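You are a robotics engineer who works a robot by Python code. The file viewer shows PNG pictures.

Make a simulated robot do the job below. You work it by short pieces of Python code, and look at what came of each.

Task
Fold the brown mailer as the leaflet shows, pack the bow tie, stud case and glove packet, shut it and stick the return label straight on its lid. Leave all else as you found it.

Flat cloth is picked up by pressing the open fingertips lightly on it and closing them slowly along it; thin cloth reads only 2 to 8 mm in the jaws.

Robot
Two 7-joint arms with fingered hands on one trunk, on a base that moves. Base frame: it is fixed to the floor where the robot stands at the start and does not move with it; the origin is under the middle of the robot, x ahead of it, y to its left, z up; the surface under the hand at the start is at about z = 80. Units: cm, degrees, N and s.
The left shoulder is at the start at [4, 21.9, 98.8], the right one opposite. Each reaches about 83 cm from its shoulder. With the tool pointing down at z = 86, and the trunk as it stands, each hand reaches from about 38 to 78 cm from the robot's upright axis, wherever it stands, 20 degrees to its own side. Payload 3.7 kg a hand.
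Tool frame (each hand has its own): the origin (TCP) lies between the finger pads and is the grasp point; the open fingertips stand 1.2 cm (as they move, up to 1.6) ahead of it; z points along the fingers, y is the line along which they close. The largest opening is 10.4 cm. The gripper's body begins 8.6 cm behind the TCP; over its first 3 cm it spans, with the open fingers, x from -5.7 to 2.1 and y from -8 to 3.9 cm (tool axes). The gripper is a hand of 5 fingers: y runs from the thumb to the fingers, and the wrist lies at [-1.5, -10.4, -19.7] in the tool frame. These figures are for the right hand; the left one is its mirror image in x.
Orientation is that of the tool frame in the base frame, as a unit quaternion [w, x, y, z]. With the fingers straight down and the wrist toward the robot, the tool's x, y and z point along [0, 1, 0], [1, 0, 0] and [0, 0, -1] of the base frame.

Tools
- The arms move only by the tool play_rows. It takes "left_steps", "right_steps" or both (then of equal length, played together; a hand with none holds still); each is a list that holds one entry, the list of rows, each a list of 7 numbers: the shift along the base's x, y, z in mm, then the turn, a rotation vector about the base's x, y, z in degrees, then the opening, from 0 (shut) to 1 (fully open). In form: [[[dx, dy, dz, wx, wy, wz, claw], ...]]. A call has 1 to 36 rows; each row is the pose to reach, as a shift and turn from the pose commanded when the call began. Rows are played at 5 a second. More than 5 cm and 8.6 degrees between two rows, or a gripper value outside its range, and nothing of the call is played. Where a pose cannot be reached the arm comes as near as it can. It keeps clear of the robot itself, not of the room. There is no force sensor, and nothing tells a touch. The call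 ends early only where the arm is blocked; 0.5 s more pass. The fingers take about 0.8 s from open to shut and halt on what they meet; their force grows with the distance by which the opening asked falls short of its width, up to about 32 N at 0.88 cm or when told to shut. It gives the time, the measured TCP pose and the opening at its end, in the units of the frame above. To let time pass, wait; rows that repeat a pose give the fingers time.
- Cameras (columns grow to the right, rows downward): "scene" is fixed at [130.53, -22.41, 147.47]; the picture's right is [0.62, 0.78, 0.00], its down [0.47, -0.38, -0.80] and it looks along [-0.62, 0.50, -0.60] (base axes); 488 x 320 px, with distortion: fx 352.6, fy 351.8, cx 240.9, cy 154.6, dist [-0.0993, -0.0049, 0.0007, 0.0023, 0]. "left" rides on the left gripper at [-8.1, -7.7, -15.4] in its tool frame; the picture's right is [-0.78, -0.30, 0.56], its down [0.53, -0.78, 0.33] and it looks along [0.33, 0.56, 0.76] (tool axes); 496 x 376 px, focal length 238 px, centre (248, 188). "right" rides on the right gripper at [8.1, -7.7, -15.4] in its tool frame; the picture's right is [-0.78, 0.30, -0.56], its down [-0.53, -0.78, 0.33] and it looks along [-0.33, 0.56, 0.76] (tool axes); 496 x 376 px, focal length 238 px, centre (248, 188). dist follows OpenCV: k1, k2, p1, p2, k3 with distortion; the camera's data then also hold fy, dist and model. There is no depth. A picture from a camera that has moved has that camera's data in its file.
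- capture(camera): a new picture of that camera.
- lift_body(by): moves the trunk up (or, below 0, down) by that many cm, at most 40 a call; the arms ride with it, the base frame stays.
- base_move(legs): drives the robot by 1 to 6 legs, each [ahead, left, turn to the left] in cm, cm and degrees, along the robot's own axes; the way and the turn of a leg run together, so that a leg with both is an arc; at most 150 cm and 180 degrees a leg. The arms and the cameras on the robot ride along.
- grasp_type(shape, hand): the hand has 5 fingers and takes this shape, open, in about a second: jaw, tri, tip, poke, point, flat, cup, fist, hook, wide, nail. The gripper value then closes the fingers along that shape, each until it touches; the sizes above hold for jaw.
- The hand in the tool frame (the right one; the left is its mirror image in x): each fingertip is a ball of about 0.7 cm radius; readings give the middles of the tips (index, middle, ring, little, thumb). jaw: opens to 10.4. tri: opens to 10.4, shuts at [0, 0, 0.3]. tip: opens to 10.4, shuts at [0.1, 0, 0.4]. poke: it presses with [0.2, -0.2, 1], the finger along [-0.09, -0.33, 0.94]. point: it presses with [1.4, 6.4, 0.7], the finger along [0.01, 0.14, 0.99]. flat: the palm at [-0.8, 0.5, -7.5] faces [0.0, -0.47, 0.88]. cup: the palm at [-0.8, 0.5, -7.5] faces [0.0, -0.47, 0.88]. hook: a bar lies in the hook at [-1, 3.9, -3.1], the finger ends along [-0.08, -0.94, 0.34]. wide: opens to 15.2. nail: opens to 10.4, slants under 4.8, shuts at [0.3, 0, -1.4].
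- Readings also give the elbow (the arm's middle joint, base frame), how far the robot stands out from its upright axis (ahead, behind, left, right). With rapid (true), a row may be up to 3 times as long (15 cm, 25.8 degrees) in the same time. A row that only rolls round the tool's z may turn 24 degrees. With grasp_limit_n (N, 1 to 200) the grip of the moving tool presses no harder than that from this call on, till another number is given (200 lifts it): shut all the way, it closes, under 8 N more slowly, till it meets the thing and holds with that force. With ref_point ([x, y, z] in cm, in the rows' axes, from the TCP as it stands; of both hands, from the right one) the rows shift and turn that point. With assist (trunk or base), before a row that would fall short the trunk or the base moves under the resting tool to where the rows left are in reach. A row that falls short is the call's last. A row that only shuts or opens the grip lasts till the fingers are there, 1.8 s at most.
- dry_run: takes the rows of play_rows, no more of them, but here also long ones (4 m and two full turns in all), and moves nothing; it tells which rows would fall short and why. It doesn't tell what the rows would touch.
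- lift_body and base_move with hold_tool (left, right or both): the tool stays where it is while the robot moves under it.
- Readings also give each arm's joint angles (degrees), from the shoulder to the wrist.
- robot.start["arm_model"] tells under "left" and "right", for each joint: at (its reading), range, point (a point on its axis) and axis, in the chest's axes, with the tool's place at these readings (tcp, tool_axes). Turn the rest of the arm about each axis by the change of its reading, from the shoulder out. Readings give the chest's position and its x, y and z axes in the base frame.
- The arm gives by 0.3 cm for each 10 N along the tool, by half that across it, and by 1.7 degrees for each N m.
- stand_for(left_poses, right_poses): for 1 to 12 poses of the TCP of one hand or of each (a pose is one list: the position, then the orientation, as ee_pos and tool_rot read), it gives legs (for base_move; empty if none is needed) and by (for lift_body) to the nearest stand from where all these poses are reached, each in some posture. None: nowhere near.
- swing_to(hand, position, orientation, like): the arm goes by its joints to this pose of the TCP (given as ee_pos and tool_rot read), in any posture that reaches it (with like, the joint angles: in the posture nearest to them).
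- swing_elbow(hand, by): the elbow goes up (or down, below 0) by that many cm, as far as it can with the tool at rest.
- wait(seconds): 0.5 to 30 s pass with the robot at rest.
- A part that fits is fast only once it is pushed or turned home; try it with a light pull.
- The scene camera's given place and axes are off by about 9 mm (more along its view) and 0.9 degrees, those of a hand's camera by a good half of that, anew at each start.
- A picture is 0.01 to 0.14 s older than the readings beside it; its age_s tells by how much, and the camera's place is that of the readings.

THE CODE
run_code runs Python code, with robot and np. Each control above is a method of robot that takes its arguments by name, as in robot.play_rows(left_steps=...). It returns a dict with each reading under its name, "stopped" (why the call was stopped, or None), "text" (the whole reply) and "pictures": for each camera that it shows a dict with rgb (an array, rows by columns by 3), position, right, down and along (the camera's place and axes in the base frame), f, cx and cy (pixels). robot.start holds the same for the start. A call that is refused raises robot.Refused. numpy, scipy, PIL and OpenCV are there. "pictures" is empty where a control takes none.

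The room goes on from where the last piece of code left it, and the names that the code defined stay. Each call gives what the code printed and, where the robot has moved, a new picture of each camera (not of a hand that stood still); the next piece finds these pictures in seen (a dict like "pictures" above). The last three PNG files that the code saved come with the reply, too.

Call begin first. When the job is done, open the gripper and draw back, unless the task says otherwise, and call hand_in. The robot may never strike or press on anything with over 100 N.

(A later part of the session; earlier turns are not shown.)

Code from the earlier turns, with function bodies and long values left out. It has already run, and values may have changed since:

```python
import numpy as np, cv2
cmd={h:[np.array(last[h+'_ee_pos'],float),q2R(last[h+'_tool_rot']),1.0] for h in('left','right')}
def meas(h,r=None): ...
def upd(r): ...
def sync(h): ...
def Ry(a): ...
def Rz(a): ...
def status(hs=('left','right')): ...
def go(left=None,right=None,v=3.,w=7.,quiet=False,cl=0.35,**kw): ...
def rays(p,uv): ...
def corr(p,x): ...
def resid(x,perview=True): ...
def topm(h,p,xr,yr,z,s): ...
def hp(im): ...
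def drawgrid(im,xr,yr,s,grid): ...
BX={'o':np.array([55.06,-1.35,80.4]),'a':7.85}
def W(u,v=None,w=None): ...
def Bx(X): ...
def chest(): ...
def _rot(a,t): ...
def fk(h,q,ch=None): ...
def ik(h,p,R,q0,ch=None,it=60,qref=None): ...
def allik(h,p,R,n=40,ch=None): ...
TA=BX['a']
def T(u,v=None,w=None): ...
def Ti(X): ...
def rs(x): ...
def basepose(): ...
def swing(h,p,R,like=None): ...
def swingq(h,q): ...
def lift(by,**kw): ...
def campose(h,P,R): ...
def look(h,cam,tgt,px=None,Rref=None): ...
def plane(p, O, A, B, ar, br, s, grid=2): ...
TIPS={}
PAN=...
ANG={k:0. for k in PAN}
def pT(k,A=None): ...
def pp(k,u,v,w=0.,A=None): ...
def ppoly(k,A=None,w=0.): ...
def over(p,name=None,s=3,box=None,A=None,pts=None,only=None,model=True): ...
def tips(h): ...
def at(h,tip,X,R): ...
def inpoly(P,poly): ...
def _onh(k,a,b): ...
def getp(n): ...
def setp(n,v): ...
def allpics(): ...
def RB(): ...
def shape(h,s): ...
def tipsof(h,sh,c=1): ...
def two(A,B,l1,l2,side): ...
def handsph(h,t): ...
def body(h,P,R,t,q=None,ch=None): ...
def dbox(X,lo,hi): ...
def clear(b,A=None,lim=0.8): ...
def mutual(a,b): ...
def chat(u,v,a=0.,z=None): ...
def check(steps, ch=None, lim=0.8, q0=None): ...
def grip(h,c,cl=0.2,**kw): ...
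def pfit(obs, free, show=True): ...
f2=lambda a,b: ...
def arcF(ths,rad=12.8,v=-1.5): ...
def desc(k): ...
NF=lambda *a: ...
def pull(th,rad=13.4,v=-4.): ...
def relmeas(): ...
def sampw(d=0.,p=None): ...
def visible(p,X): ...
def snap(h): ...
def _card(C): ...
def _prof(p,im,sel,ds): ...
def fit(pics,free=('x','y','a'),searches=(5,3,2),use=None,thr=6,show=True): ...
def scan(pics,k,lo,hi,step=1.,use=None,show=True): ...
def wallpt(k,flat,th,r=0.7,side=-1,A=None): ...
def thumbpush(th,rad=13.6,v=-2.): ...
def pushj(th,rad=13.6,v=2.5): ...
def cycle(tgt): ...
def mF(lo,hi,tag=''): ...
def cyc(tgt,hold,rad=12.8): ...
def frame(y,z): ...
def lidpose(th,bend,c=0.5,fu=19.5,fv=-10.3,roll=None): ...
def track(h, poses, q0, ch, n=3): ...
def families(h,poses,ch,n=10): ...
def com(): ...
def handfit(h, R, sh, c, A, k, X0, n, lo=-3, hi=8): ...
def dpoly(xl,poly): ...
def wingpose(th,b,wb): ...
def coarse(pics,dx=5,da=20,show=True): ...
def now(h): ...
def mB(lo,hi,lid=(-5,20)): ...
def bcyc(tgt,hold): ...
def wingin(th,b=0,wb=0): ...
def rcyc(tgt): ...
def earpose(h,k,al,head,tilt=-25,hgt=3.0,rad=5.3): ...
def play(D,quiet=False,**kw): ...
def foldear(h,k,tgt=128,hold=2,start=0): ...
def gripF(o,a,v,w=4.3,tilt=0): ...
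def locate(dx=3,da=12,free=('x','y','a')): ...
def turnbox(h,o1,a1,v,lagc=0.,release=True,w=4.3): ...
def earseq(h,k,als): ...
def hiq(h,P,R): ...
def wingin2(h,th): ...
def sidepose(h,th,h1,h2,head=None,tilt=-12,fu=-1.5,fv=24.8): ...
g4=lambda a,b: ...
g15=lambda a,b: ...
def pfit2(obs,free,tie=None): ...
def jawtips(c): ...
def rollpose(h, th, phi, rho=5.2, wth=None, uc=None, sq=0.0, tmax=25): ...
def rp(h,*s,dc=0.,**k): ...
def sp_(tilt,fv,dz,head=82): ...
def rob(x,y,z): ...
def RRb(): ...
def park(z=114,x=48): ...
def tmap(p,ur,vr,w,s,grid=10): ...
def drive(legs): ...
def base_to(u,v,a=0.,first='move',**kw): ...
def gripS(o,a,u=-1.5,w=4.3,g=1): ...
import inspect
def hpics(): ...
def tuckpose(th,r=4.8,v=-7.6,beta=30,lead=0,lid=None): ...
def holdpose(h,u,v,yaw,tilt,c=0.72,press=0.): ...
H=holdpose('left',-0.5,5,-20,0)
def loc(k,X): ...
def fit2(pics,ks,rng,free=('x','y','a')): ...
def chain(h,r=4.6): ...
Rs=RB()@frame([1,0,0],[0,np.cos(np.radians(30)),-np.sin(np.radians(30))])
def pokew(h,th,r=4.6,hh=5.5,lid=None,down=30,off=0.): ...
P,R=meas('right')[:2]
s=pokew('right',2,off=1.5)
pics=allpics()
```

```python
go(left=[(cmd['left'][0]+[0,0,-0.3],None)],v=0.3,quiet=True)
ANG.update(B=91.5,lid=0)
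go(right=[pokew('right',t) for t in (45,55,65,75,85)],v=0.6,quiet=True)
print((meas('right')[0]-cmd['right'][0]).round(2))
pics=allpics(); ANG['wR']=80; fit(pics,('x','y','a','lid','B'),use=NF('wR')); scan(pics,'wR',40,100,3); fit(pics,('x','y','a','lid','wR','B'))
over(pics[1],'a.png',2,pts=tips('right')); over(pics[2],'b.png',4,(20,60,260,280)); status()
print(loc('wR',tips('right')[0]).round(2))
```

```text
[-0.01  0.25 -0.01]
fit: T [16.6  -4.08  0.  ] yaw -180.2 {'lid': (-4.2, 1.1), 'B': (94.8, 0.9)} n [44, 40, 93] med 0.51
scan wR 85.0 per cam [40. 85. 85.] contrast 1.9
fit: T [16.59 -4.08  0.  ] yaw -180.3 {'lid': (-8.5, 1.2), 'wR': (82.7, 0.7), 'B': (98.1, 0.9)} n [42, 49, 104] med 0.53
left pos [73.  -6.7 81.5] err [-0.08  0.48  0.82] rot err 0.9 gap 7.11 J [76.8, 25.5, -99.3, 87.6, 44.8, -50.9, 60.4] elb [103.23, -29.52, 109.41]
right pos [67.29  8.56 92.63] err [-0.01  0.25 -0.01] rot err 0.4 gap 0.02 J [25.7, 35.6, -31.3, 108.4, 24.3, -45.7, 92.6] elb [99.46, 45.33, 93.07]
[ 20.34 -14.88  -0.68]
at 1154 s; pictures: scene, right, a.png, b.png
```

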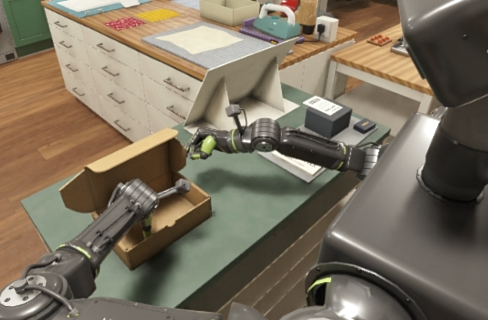

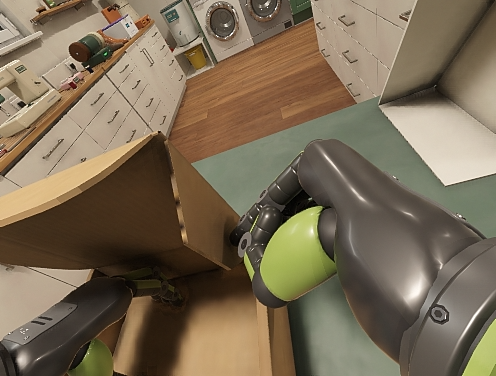

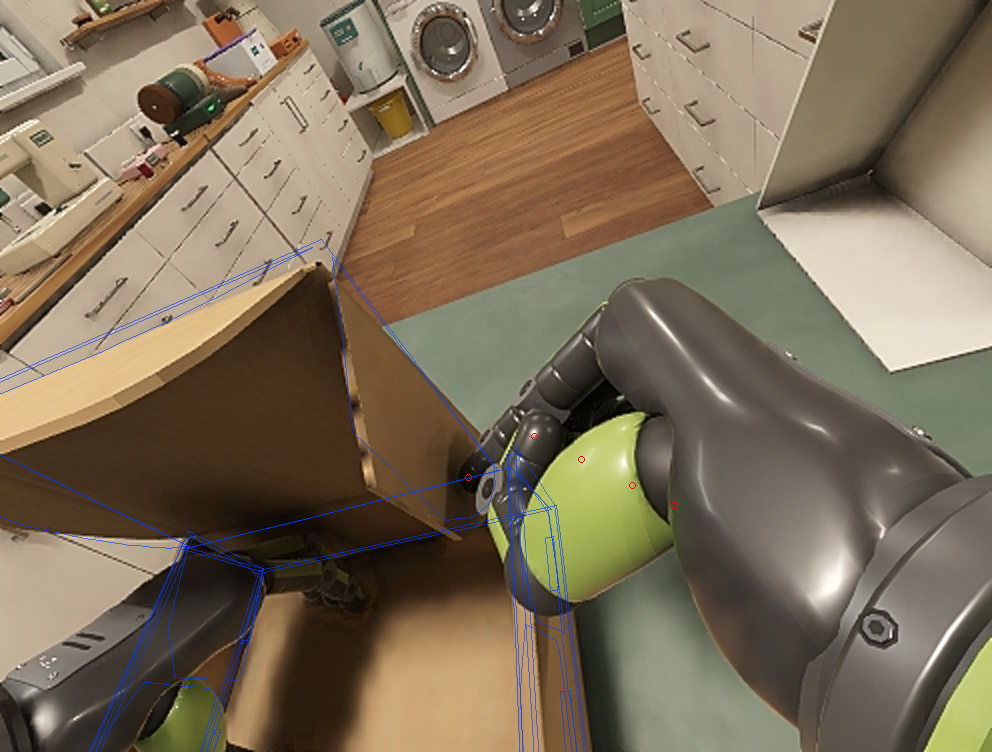

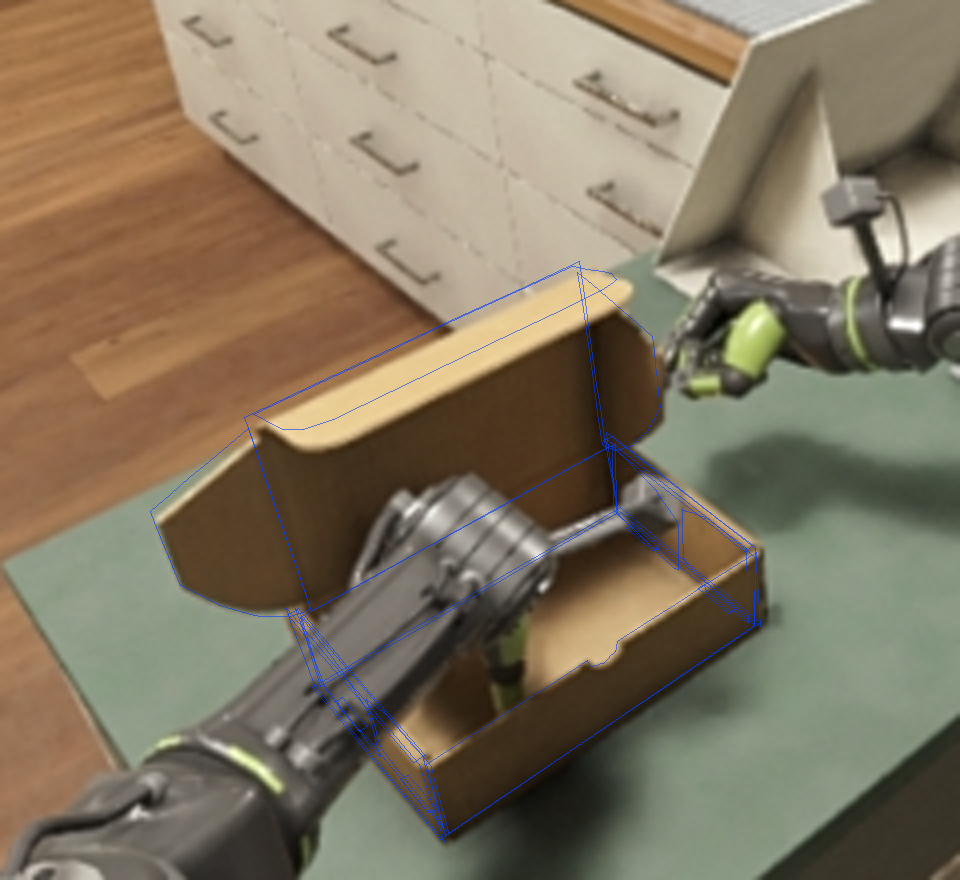

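```python
def refit(pics,ks=('lid',),show=True):
    tray=[k for k in PAN if k not in('lid','tuck','wL','wR','B')]
    fit(pics,('x','y','a','F'),use=tray,show=show)
    scan(pics,'lid',ANG['lid']-16,ANG['lid']+16,1.5)
    fit(pics,('lid',),use=['lid','tuck'],searches=(3,2),show=show)
ANG.update(B=92,lid=4,tuck=71,wR=75)
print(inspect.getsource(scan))
refit(pics); scan(pics,'wR',40,100,2); fit(pics,('x','y','a','lid','wR','B'),searches=(3,2))
over(pics[1],'a.png',2,pts=tips('right')); over(pics[2],'b.png',4,(20,60,260,280))
print(loc('wR',tips('right')[0]).round(2))
```

```text
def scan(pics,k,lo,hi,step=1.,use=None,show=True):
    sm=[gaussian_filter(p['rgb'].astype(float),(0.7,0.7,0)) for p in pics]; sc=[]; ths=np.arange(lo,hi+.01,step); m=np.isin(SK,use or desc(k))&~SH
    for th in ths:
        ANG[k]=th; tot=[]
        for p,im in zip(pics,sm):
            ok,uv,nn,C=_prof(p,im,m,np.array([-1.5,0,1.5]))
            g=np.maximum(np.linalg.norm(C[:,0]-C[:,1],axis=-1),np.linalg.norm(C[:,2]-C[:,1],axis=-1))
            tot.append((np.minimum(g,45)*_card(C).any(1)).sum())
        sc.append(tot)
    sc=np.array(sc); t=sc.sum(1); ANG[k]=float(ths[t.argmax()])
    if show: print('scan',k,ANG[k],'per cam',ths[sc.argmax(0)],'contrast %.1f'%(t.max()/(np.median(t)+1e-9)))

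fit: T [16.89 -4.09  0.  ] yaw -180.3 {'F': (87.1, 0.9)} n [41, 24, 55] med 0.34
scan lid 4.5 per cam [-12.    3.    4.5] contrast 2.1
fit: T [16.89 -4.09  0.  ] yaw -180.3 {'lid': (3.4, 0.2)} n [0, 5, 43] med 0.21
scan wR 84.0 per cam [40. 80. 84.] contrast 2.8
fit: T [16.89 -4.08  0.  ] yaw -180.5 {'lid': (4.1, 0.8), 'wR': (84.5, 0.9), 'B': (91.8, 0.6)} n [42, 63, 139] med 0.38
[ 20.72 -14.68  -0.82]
at 1154 s; pictures: a.png, b.png
```

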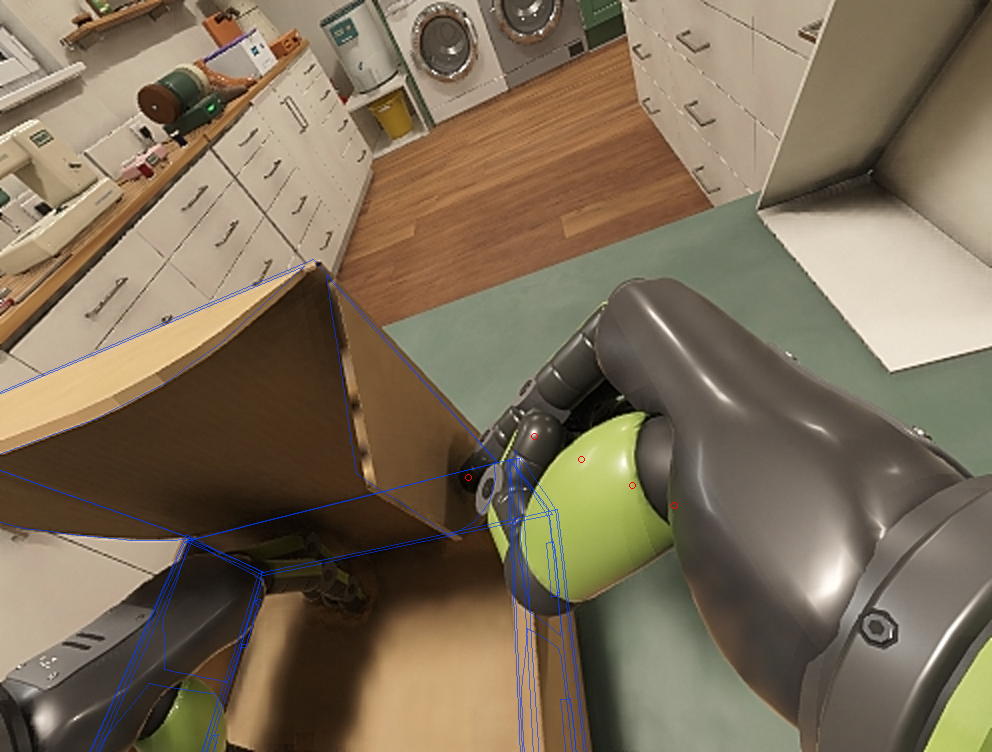

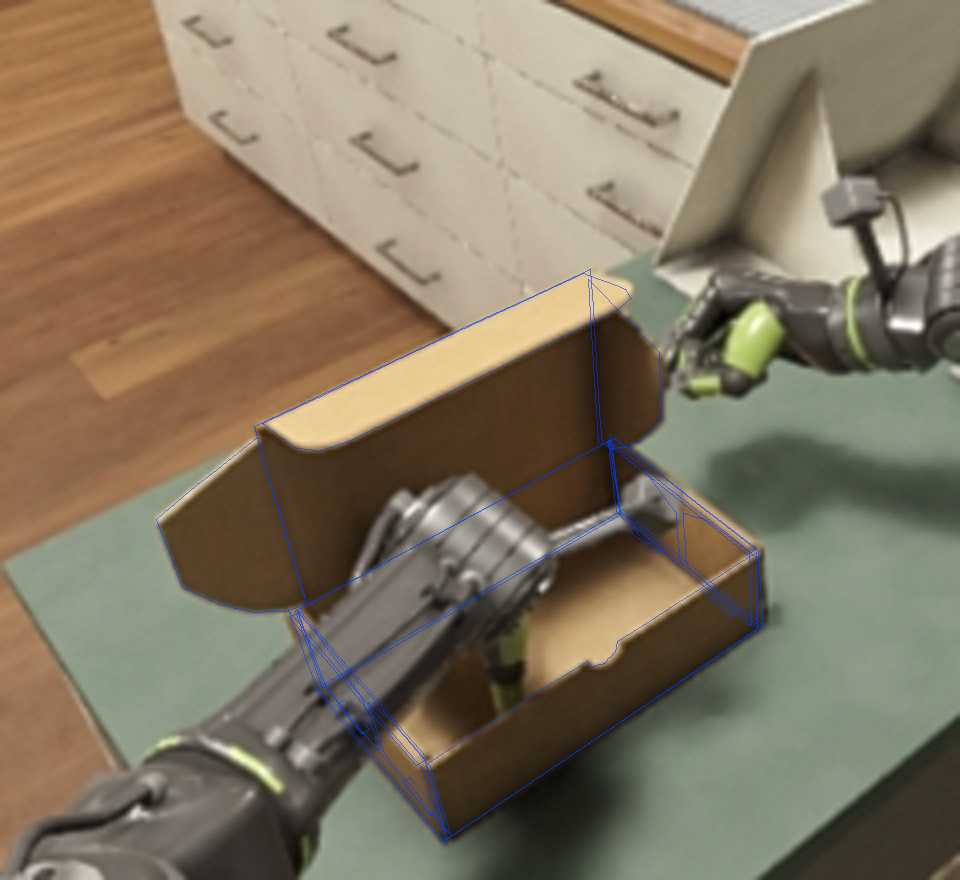

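```python
ANG.update(B=90.5)
go(right=[pokew('right',t,r=4.1,hh=6.2,lid=l,off=-0.1) for t,l in ((92,3),(102,1.5),(112,0),(120,-1),(128,-2))],v=0.6,quiet=True)
print((meas('right')[0]-cmd['right'][0]).round(2))
pics=allpics(); ANG.update(wR=122,lid=-2,B=89); refit(pics); scan(pics,'wR',100,140,2); fit(pics,('x','y','a','lid','wR','B'),searches=(3,2))
over(pics[1],'a.png',2,pts=tips('right')); over(pics[2],'b.png',4,(20,60,260,280))
print(loc('wR',tips('right')[0]).round(2))
```

```text
[ 0.1  0.2 -0. ]
fit: T [16.81 -4.1   0.  ] yaw -180.2 {'F': (86.7, 0.6)} n [45, 14, 64] med 0.29
scan lid 0.0 per cam [-18.    0.   -1.5] contrast 1.9
fit: T [16.81 -4.1   0.  ] yaw -180.2 {'lid': (0.1, 0.1)} n [0, 19, 42] med 0.78
scan wR 126.0 per cam [100. 128. 118.] contrast 2.1
fit: T [16.81 -4.1   0.  ] yaw -180.2 {'lid': (-0.4, 0.9), 'wR': (126.6, 0.6), 'B': (89.4, 0.7)} n [44, 46, 157] med 0.37
[ 20.94 -15.68  -1.12]
at 1156 s; pictures: scene, right, a.png, b.png
```

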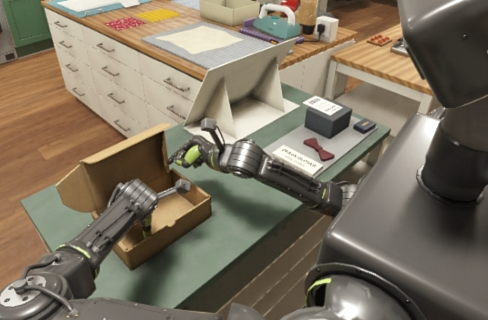

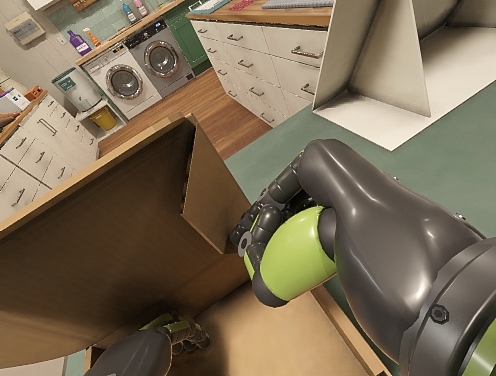

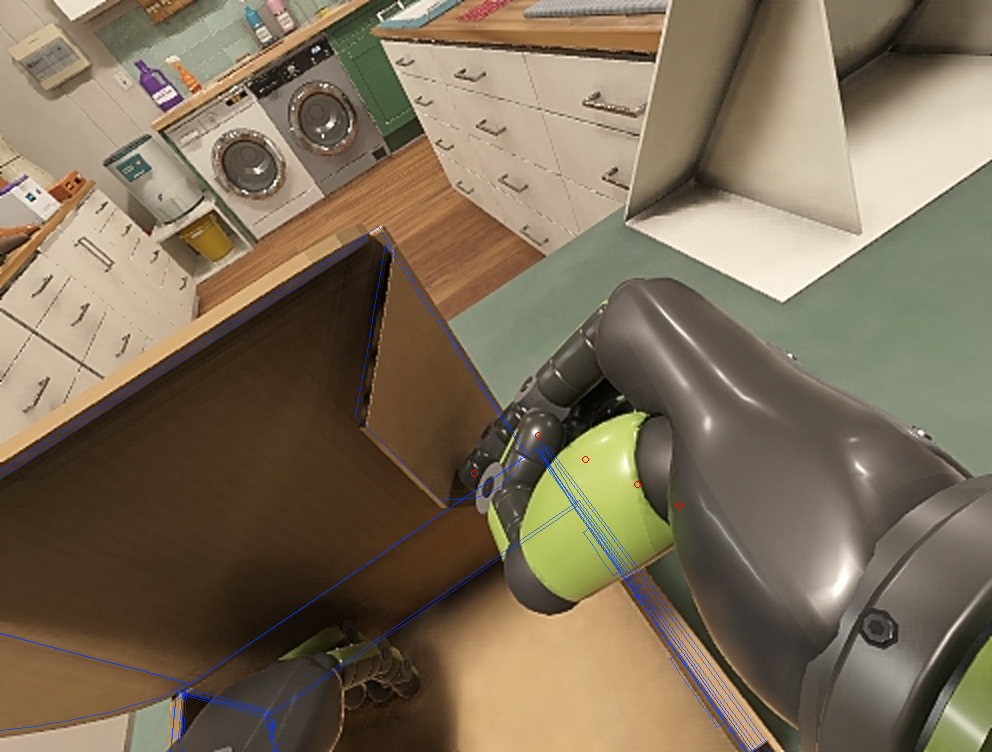

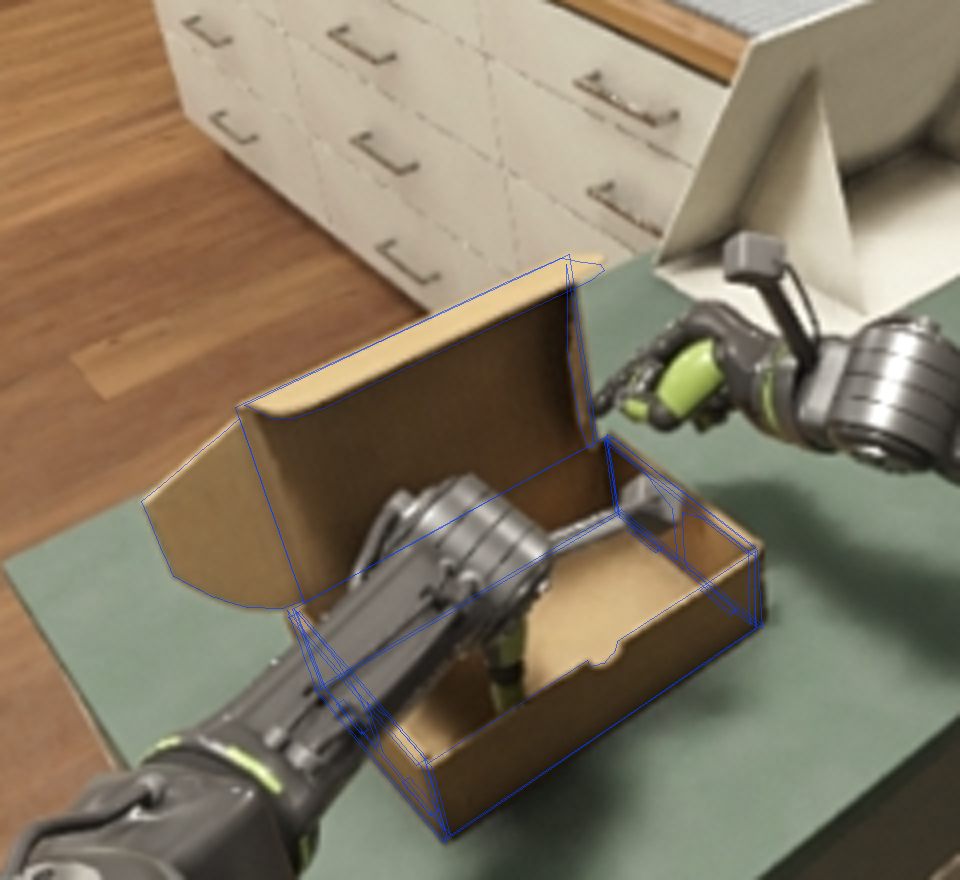

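```python
go(right=[pokew('right',t,r=4.4,hh=6.2) for t in (115,100,85)]+[pokew('right',85,r=4.4,hh=6.2,off=3)],v=0.9,quiet=True)
upd(robot.wait(seconds=2))
pics=allpics(); ANG.update(wR=92); refit(pics); scan(pics,'wR',70,110,2); fit(pics,('x','y','a','lid','wR','B','tuck'),searches=(3,2))
over(pics[1],'a.png',2,pts=tips('right')); over(pics[2],'b.png',4,(20,60,260,280))
```

```text
fit: T [17.02 -4.09  0.  ] yaw -180.2 {'F': (88.5, 0.7)} n [46, 29, 60] med 0.29
scan lid -1.400011325677049 per cam [-16.40001133  -1.40001133  -4.40001133] contrast 2.0
fit: T [17.02 -4.09  0.  ] yaw -180.2 {'lid': (-1.9, 0.2)} n [0, 12, 43] med 0.50
scan wR 82.0 per cam [70. 82. 94.] contrast 1.5
fit: T [17.02 -4.09  0.  ] yaw -180.2 {'lid': (-1.9, 2.4), 'wR': (82.0, 0.8), 'B': (89.4, 1.4), 'tuck': (71.0, 1.4)} n [46, 62, 154] med 0.39
at 1161 s; pictures: scene, right, a.png, b.png
```

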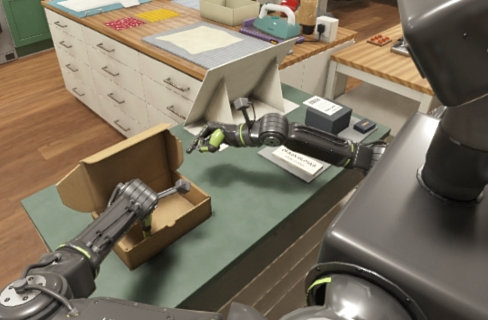

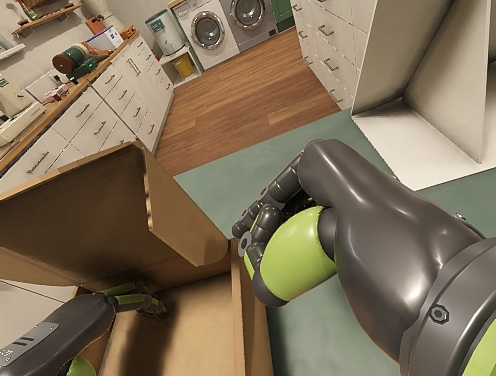

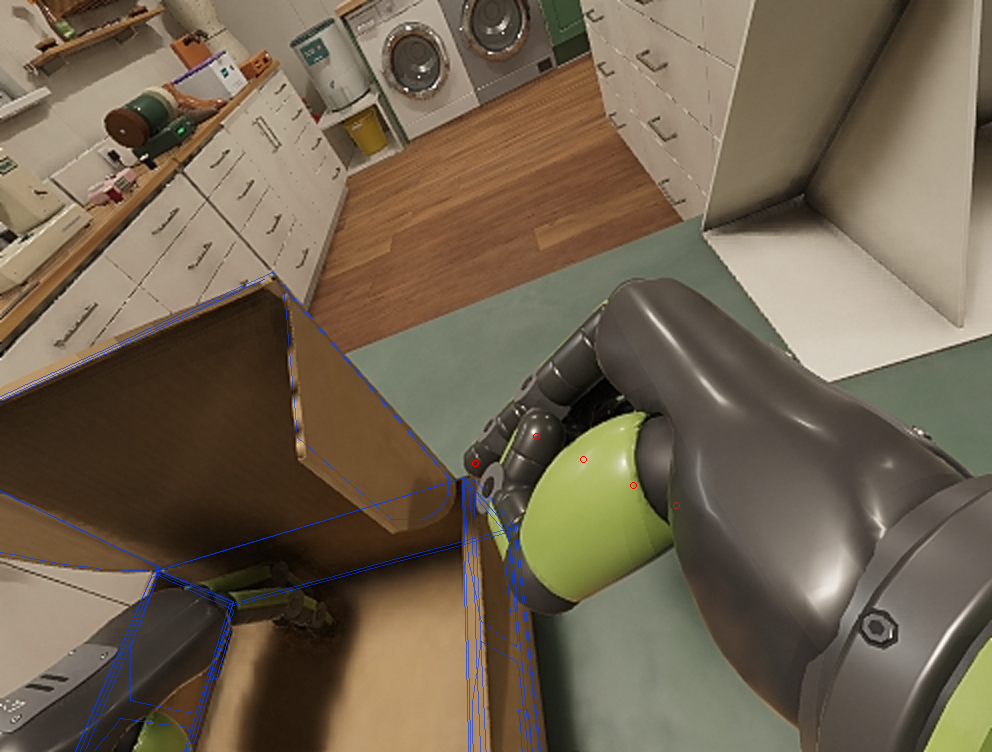

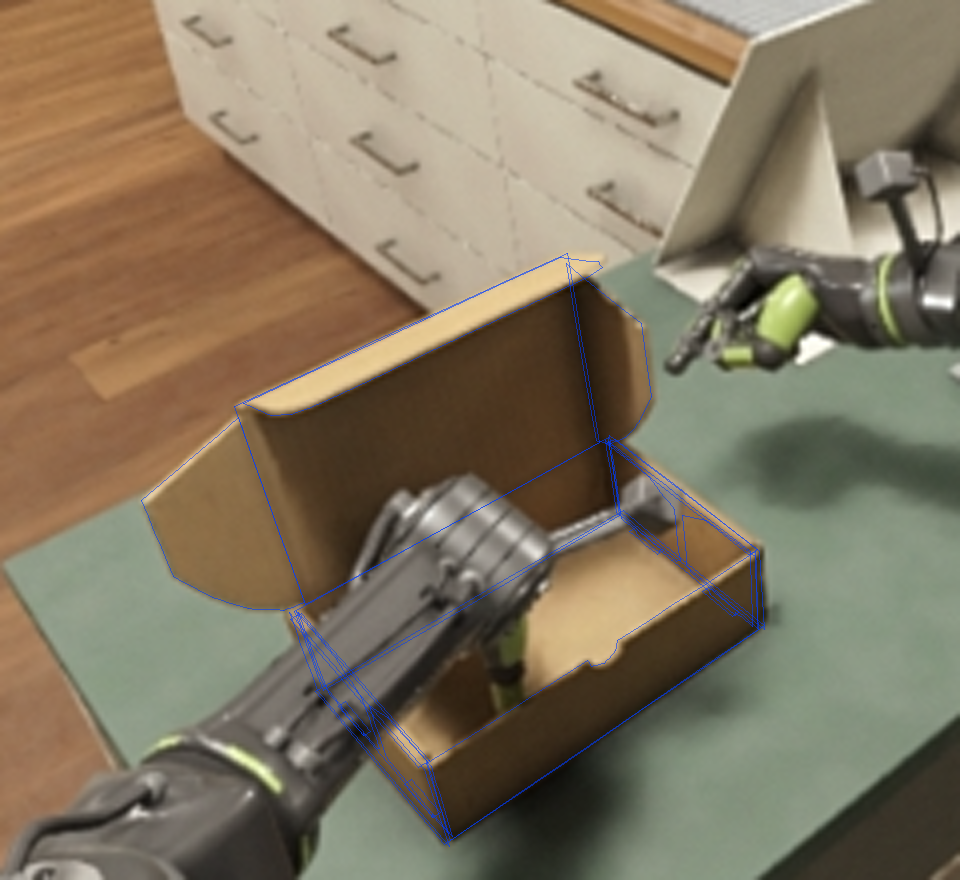

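```python
def overfold(h,tgt,hold,start=80):
    k='wL' if h=='left' else 'wR'; l0=ANG['lid']
    go(**{h:[pokew(h,t,r=4.1,hh=6.4,off=-0.1) for t in list(range(start,tgt-5,12))+[tgt]]},v=0.8,quiet=True)
    pa=allpics(); upd(robot.wait(seconds=hold))
    go(**{h:[pokew(h,t,r=4.4,hh=6.4) for t in (115,100,85)]+[pokew(h,85,r=4.4,hh=6.4,off=3)]},v=0.9,quiet=True)
    upd(robot.wait(seconds=1.5)); pb=allpics()
    ANG[k]=tgt-4; fit(pa,('lid',k),searches=(4,3,2))
    ANG['lid']=l0; ANG[k]=90; fit(pb,('x','y','a','lid'),use=NF(k),searches=(3,2),show=False); scan(pb,k,70,110,1.5); fit(pb,('x','y','a','lid',k,'B'),searches=(3,2))
    return pa,pb
pa,pb=overfold('right',131,5)
over(pb[1],'a.png',2,pts=tips('right')); over(pb[2],'b.png',4,(20,60,260,280))
```

```text
fit: T [17.02 -4.09  0.  ] yaw -180.2 {'lid': (-1.6, 0.2), 'wR': (127.0, 2.6)} n [32, 45, 128] med 0.50
scan wR 100.0 per cam [ 70. 100. 100.] contrast 2.5
fit: T [17.02 -4.21  0.  ] yaw -179.7 {'lid': (-3.9, 0.9), 'wR': (100.1, 0.8), 'B': (89.2, 0.6)} n [47, 59, 154] med 0.38
at 1172 s; pictures: scene, right, a.png, b.png
```

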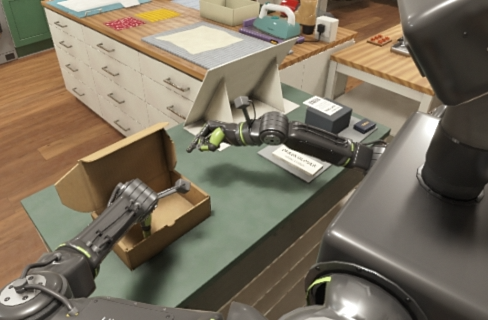

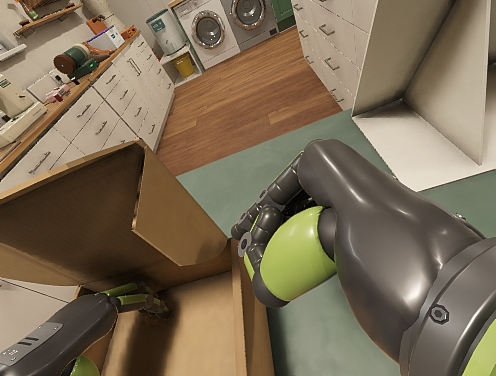

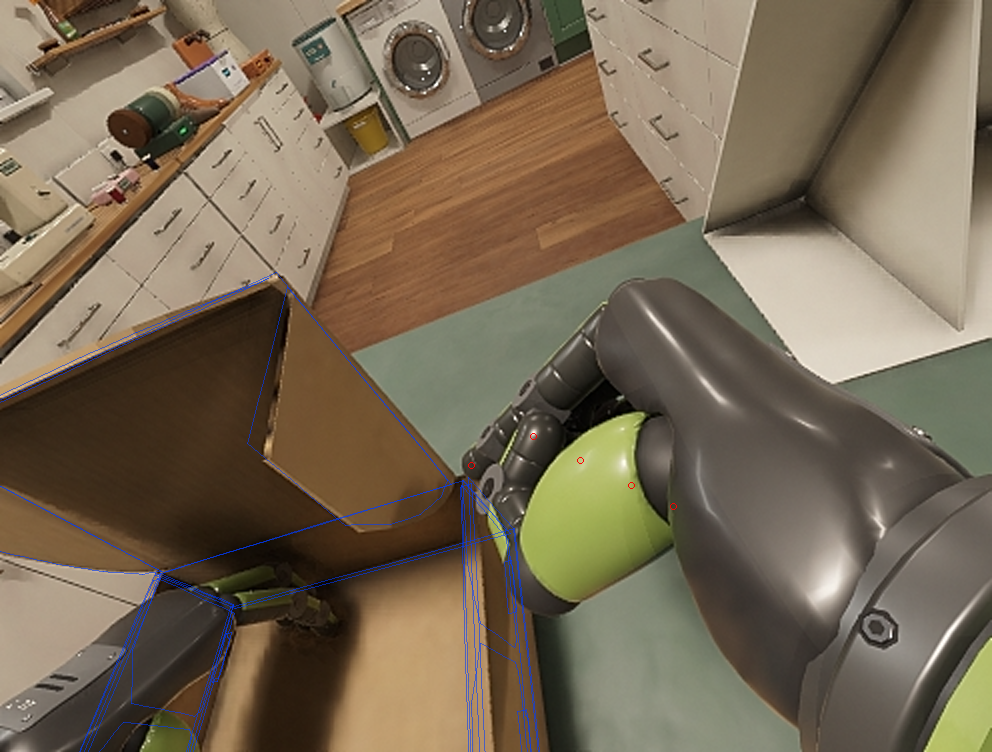

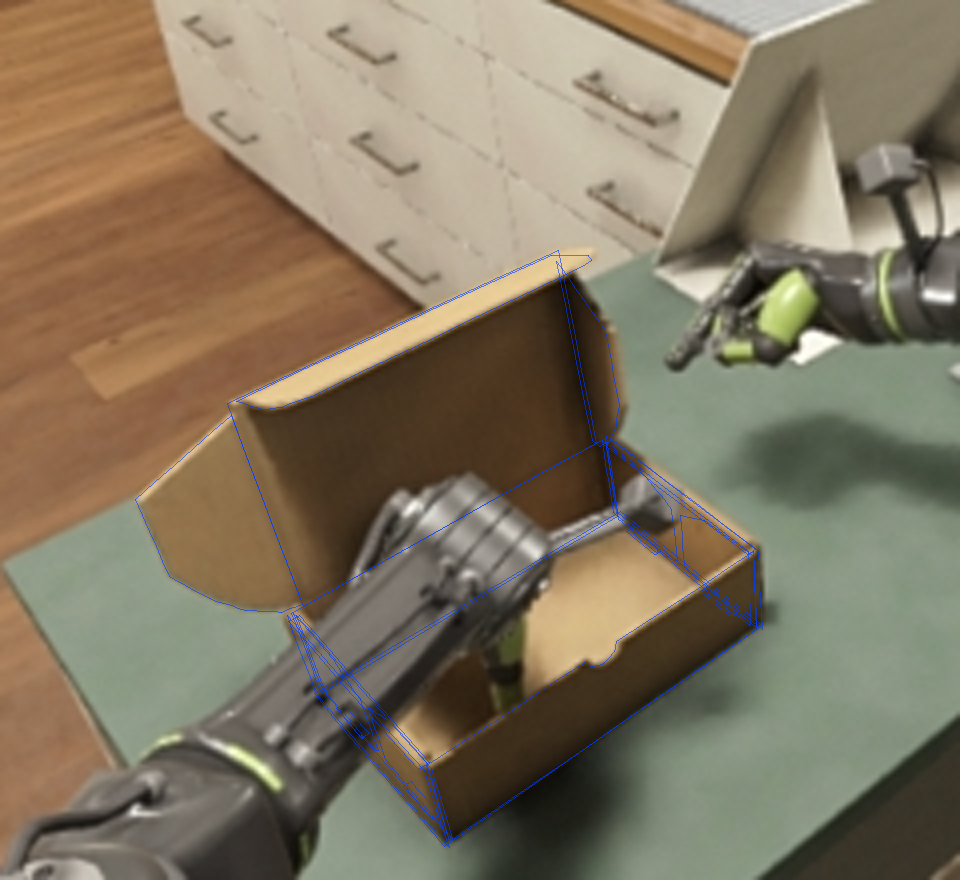

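```python
ANG['wR']=95; ANG['lid']=-3
P,R=cmd['left'][:2]
go(left=[(P+[0,0,2.5],R)],v=1,quiet=True)
Rl=RB()@frame([1,0,0],[0,-np.cos(np.radians(30)),-np.sin(np.radians(30))])
go(left=[(P+[0,0,10],R),(W(np.array([-8,14,18.])),R),(W(np.array([0,25,22.])),Rl),(W(np.array([8,25,20.])),Rl)],v=2.5,quiet=True)
H=holdpose('right',-0.5,-3,20,0)
go(right=[(W(np.array([-6,-17,20.])),cmd['right'][1]),(W(np.array([-7,-6,18.])),H[1])],v=2.5,quiet=True)
shape('left','poke'); shape('right','jaw'); grip('right',0.72)
pics=allpics(); fit(pics,('x','y','a','F','lid','wR','wL','B','tuck'))
H=holdpose('right',-0.5,-3,20,0)
print(((tips('left')-meas('left')[0])@meas('left')[1]).round(2))
check([{'right':(H[0]+[0,0,z],H[1],'jaw',0.72),'left':(*cmd['left'][:2],'poke',1)} for z in (10,5)],lim=1.2)
check([{'right':(*H,'jaw',0.72),'left':(*pokew('left',t),'poke',1),'A':{'wL':t}} for t in (0,45,90,128)],lim=1.2)
over(pics[1],'a.png',2)
```

```text
fit: T [16.85 -4.12  0.  ] yaw -179.4 {'F': (85.9, 0.6), 'lid': (-4.3, 1.3), 'wR': (102.5, 2.3), 'wL': (-0.9, 1.0), 'B': (91.7, 0.9), 'tuck': (67.4, 0.5)} n [165, 139, 181] med 0.42
[[-0.5  -1.58 -0.43]
 [ 0.87 -0.36 -4.67]
 [ 2.48 -0.72 -5.45]
 [ 3.67 -0.89 -6.25]
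 [-1.64  0.75 -3.89]]
0   L [63, 32, -28, 42, 100, -70, 1] {} R [67, 22, -69, 96, 40, -80, 53] {'lid': ('ring1', 0.9)} M('idx2', 'idx1', 24.2)
1   L [63, 32, -28, 42, 100, -70, 1] {} R [62, 22, -70, 94, 35, -76, 53] {'lid': ('ring1', 0.7), 'wR': ('palm', 0.9)} M('idx2', 'palm', 25.2)
0 {'wL': 0}  L [52, 27, -31, 54, 97, -57, 6] {'wL': ('idx2', 0.0)} R [56, 21, -71, 90, 30, -70, 52] {'base': ('mid2', 0.1), 'B': ('ring1', 0.5), 'lid': ('ring1', 1.0), 'table': ('mid2', 0.2)} M('idx2', 'palm', 15.9)
1 {'wL': 45}  L [43, 37, -36, 77, 91, -43, 26] {'wL': ('idx2', -0.0)} R [56, 21, -71, 90, 30, -70, 52] {'base': ('mid2', 0.1), 'B': ('ring1', 0.5), 'lid': ('ring1', 1.0), 'table': ('mid2', 0.2)} M('idx2', 'palm', 14.2)
2 {'wL': 90}  L [29, 32, -28, 99, 43, -43, 70] {'wL': ('idx2', -0.0)} R [56, 21, -71, 90, 30, -70, 52] {'base': ('mid2', 0.1), 'B': ('ring1', 0.5), 'lid': ('ring1', 1.0), 'table': ('mid2', 0.2)} M('th1', 'cam', 9.6)
3 {'wL': 128}  L [21, 11, -20, 107, 3, -57, 86] {'wL': ('idx2', -0.0)} R [56, 21, -71, 90, 30, -70, 52] {'base': ('mid2', 0.1), 'B': ('ring1', 0.5), 'lid': ('ring1', 1.0), 'table': ('mid2', 0.2)} M('th1', 'cam', 5.0)
at 1189 s; pictures: scene, right, left, a.png
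```

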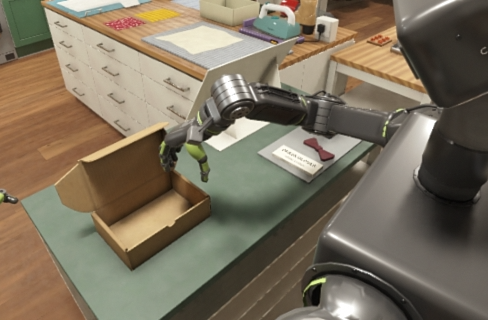

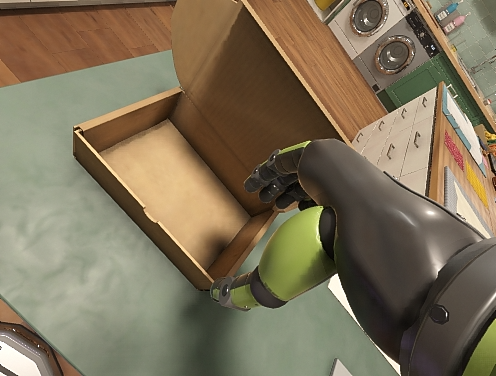

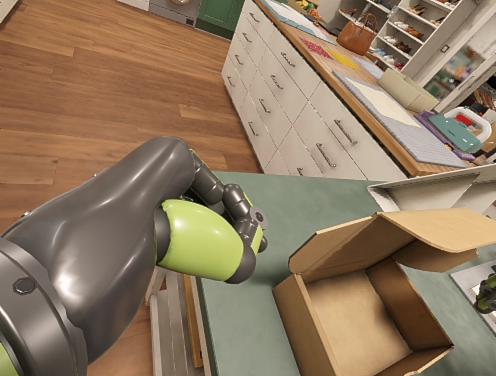

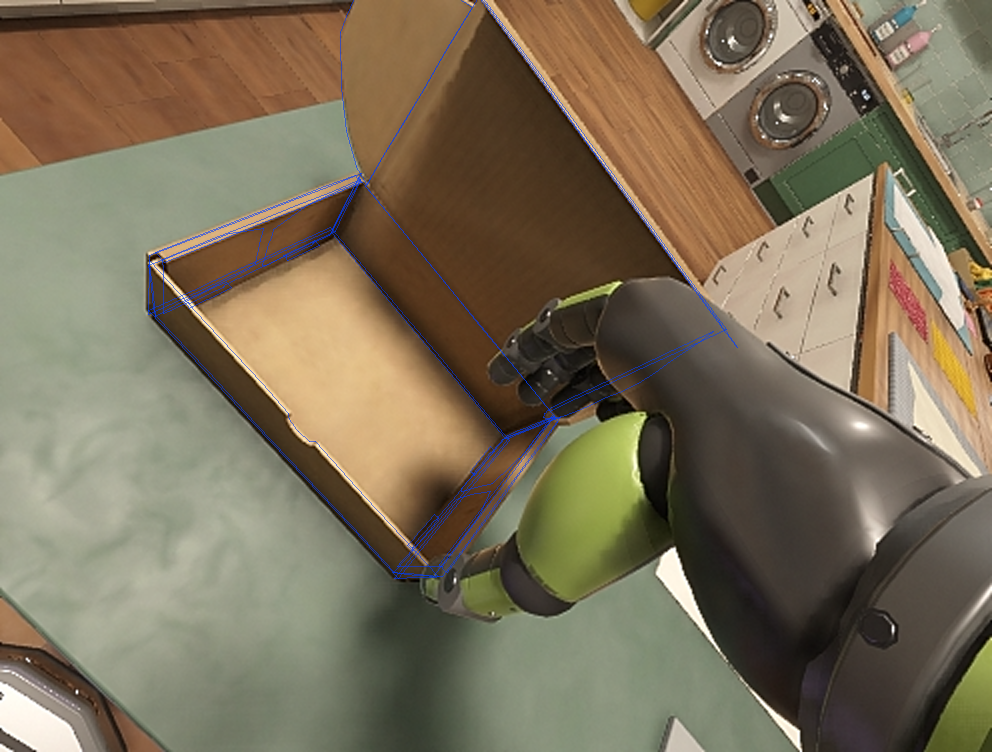

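```python
shape('left','jaw'); grip('left',0.4); shape('left','tip'); grip('left',0.45); shape('left','poke')
print(((tips('left')-meas('left')[0])@meas('left')[1]).round(2))
ANG['wR']=96
H=holdpose('right',-1.1,-2.2,17,0)
check([{'right':(H[0]+[0,0,z],H[1],'jaw',0.72)} for z in (12,8,4,0)],lim=1.2)
```

```text
[[-0.27 -0.07  0.27]
 [ 0.93 -0.38 -4.73]
 [ 2.42 -0.74 -5.54]
 [ 3.71 -0.88 -6.05]
 [-0.59 -0.31 -4.15]]
0   R [70, 21, -69, 97, 41, -85, 57] {'tuck': ('palm', 0.2)}
1   R [65, 21, -70, 96, 36, -81, 57] {}
2   R [60, 20, -71, 93, 32, -78, 57] {'lid': ('mid1', 1.2)}
3   R [56, 19, -71, 90, 28, -73, 57] {'base': ('mid2', 0.1), 'F': ('th1', 0.8), 'B': ('mid1', 1.1), 'table': ('mid2', 0.2)}
at 1202 s; pictures: scene
```

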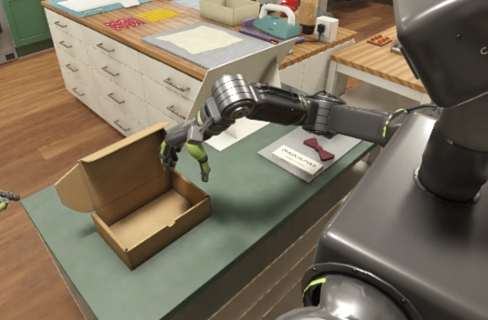

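```python
ws=[(H[0]+RB()@[-4.5,0,11],H[1]),(H[0]+RB()@[-1.5,0,8.3],H[1]),(H[0]+[0,0,7],H[1]),(H[0]+[0,0,0.5],H[1])]
check([{'right':(*w_,'jaw',0.72)} for w_ in ws[:3]],lim=1.0)
go(right=ws,v=2,quiet=True); go(right=[(H[0]+[0,0,-0.8],H[1])],v=0.3,quiet=True)
s=pokew('left',0,off=1.5)
go(left=[(s[0]+RB()@[1,5,1],s[1]),s],v=2,quiet=True)
ANG.update(B=91.5,lid=-2)
go(left=[pokew('left',t,r=5.0,hh=6.0,lid=l) for t,l in ((0,-4),(10,-1),(20,2),(30,3),(42,3),(55,3))],v=0.6,quiet=True)
status()
pics=allpics(); ANG.update(wL=45,lid=4); refit(pics); scan(pics,'wL',10,70,2); fit(pics,('x','y','a','lid','wL','B'),searches=(3,2))
over(pics[0],'a.png',2,pts=tips('left')); over(pics[1],'b.png',2)
print(loc('wL',tips('left')[0]).round(2))
```

```text
0   R [67, 22, -70, 106, 38, -90, 63] {}
1   R [65, 21, -70, 99, 36, -84, 59] {}
2   R [64, 20, -70, 95, 35, -81, 57] {}
left pos [ 71.42 -17.94  92.82] err [-0.03  0.02 -0.14] rot err 0.2 gap 0.03 J [68.6, 51.0, -85.2, 83.1, 127.0, -16.4, 17.5] elb [114.35, -38.46, 108.58]
right pos [73.08 -0.88 81.46] err [ 0.   -0.08  0.78] rot err 0.4 gap 7.44 J [53.3, 18.8, -67.9, 89.9, 25.8, -73.5, 54.0] elb [90.07, 33.62, 98.7]
fit: T [17.24 -4.01  0.  ] yaw -177.8 {'F': (88.7, 0.6)} n [28, 45, 81] med 0.56
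scan lid 6.0 per cam [ 6.  12.   4.5] contrast 2.5
fit: T [17.24 -4.01  0.  ] yaw -177.8 {'lid': (6.1, 0.1)} n [11, 0, 40] med 1.28
scan wL 50.0 per cam [52. 44. 50.] contrast 2.7
fit: T [17.24 -4.01  0.  ] yaw -177.8 {'lid': (7.8, 0.7), 'wL': (51.3, 0.5), 'B': (90.2, 0.5)} n [61, 46, 152] med 0.54
[20.8  15.13 -1.01]
at 1212 s; pictures: scene, right, left, a.png, b.png
```

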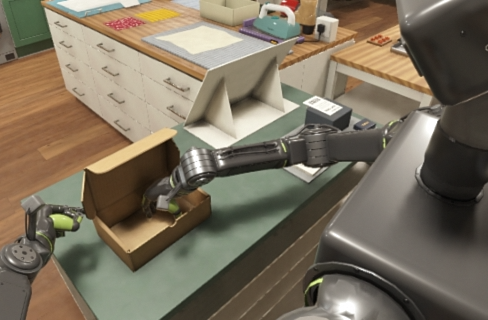

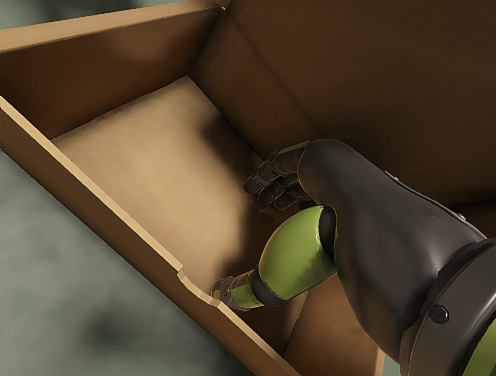

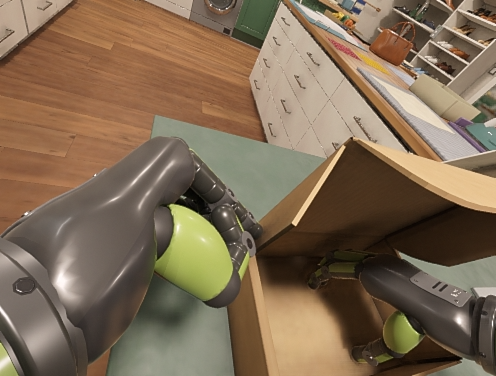

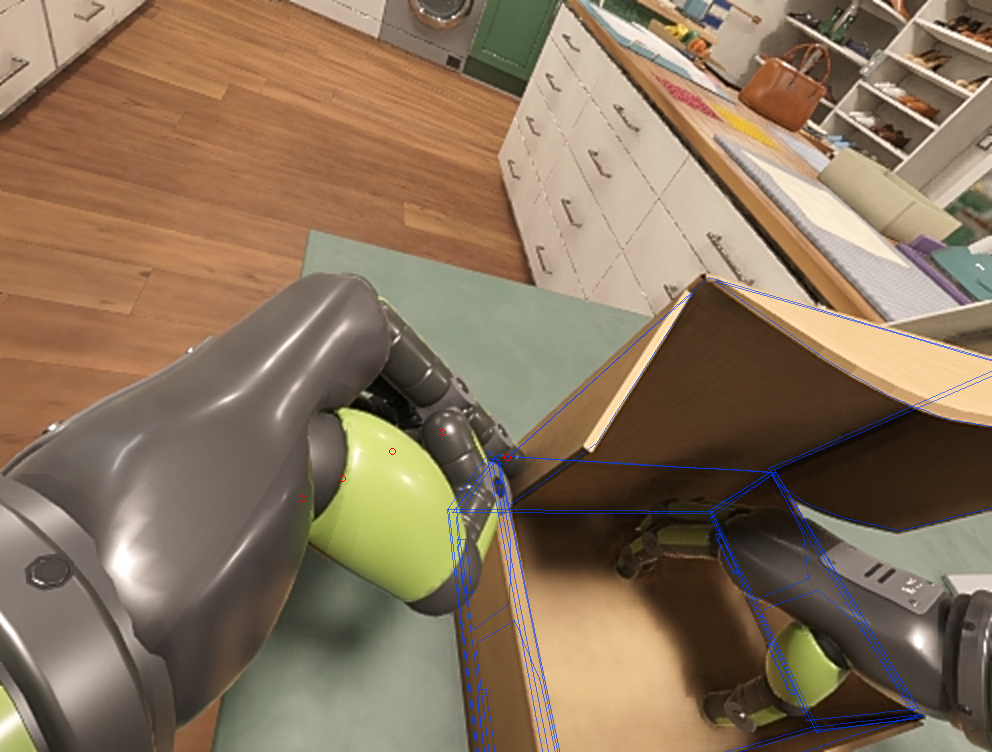

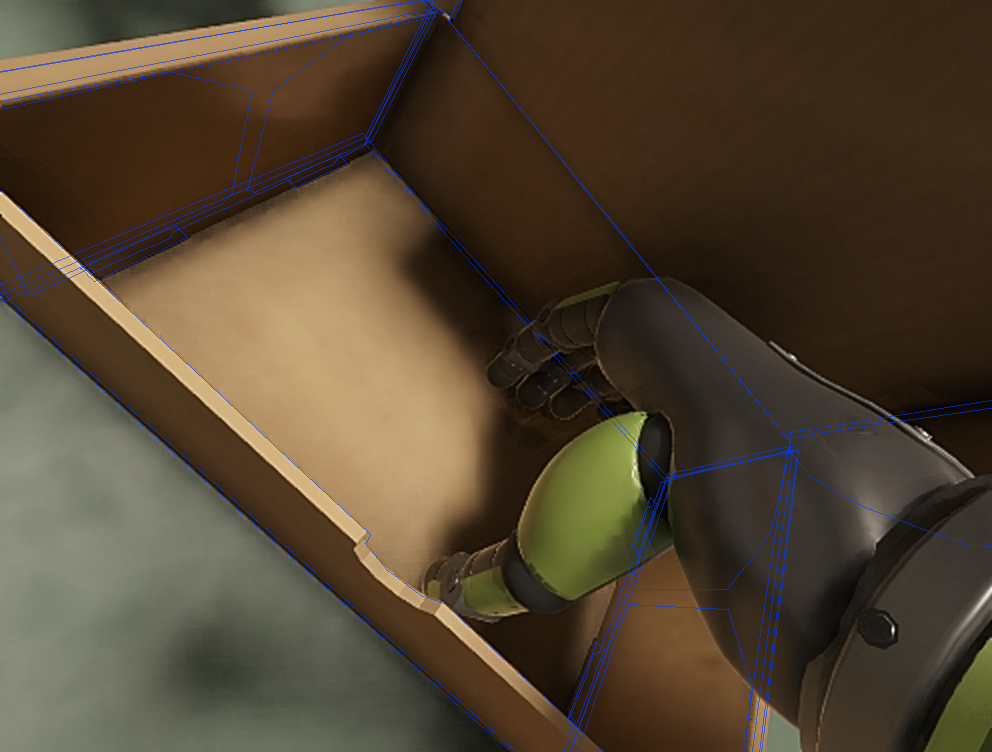

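```python
ANG.update(B=90.5)
go(left=[pokew('left',t,r=4.3,hh=6.3,lid=l,off=-0.05) for t,l in ((60,6),(72,5),(84,3),(96,1))],v=0.7,quiet=True)
ANG.update(lid=-2,B=89.5)
pa,pb=overfold('left',130,3.5,start=104)
over(pb[0],'a.png',2,pts=tips('left')); over(pa[0],'b.png',2,model=False); status()
```

```text
NOTE {'left hand out of reach, approached as far as the arm can': 'row 3 (row 3: joint 3, 5 at its end (1 is at the shoulder); short by 0.4 cm and 3.0 degrees)'}
STOPPED None chunk 0 of 6
left pos [ 71.08 -13.67  93.8 ] err [ 0.05 -0.08 -0.04] rot err 2.7 gap 0.03 J [109.7, 31.8, -146.4, 104.9, 164.7, 39.2, 28.6] elb [106.31, -32.75, 123.87]
Traceback (most recent call last):
  File "code143", line 4, in <module>
    pa,pb=overfold('left',130,3.5,start=104)
          ~~~~~~~~^^^^^^^^^^^^^^^^^^^^^^^^^^
  File "code139", line 3, in overfold
    go(**{h:[pokew(h,t,r=4.1,hh=6.4,off=-0.1) for t in list(range(start,tgt-5,12))+[tgt]]},v=0.8,quiet=True)
    ~~^^^^^^^^^^^^^^^^^^^^^^^^^^^^^^^^^^^^^^^^^^^^^^^^^^^^^^^^^^^^^^^^^^^^^^^^^^^^^^^^^^^^^^^^^^^^^^^^^^^^^^
  File "code10", line 6, in go
    D=dense(W,v,w,cl); return play(D,quiet,**kw)
                              ~~~~^^^^^^^^^^^^^^
  File "code84", line 5, in play
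    if not _play(D,quiet,**kw): raise RuntimeError('move fell short or was stopped')
                                ^^^^^^^^^^^^^^^^^^^^^^^^^^^^^^^^^^^^^^^^^^^^^^^^^^^^
RuntimeError: move fell short or was stopped
at 1215 s; pictures: scene, left
```

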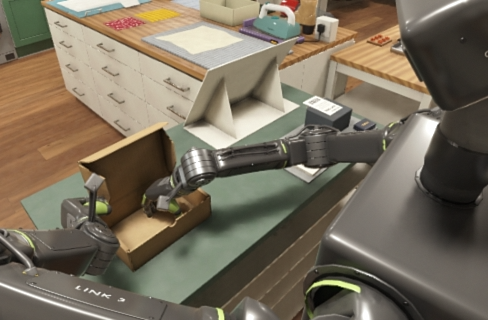

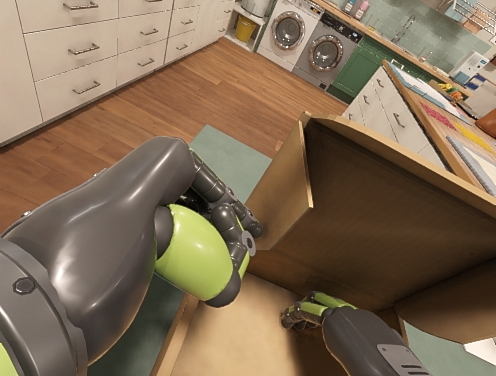

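```python
sync('left')
go(left=[pokew('left',t,r=4.3,hh=6.3,off=o) for t,o in ((96,0),(84,0),(72,0),(60,1),(50,3))],v=0.9,quiet=True)
status()
upd(robot.swing_elbow(hand='left',by=-14)); sync('left'); status()
```

```text
left pos [ 68.85 -20.48  93.35] err [-0.03  0.11 -0.25] rot err 0.4 gap 0.03 J [64.3, 47.2, -74.1, 73.6, 124.5, -24.9, 15.1] elb [113.42, -37.29, 106.82]
right pos [73.14 -0.92 81.33] err [ 0.06 -0.12  0.65] rot err 0.5 gap 7.26 J [53.5, 18.8, -67.9, 90.1, 25.7, -73.9, 54.1] elb [90.39, 33.21, 98.49]
left pos [ 68.95 -20.37  93.45] err [0. 0. 0.] rot err 0.0 gap 0.03 J [37.3, 14.5, 2.0, 73.6, 62.6, -67.7, 18.7] elb [110.38, -23.6, 92.99]
right pos [73.14 -0.9  81.33] err [ 0.06 -0.1   0.65] rot err 0.6 gap 7.25 J [53.4, 18.8, -67.9, 90.1, 25.7, -73.9, 54.2] elb [90.39, 33.21, 98.49]
at 1220 s; pictures: scene, left
```

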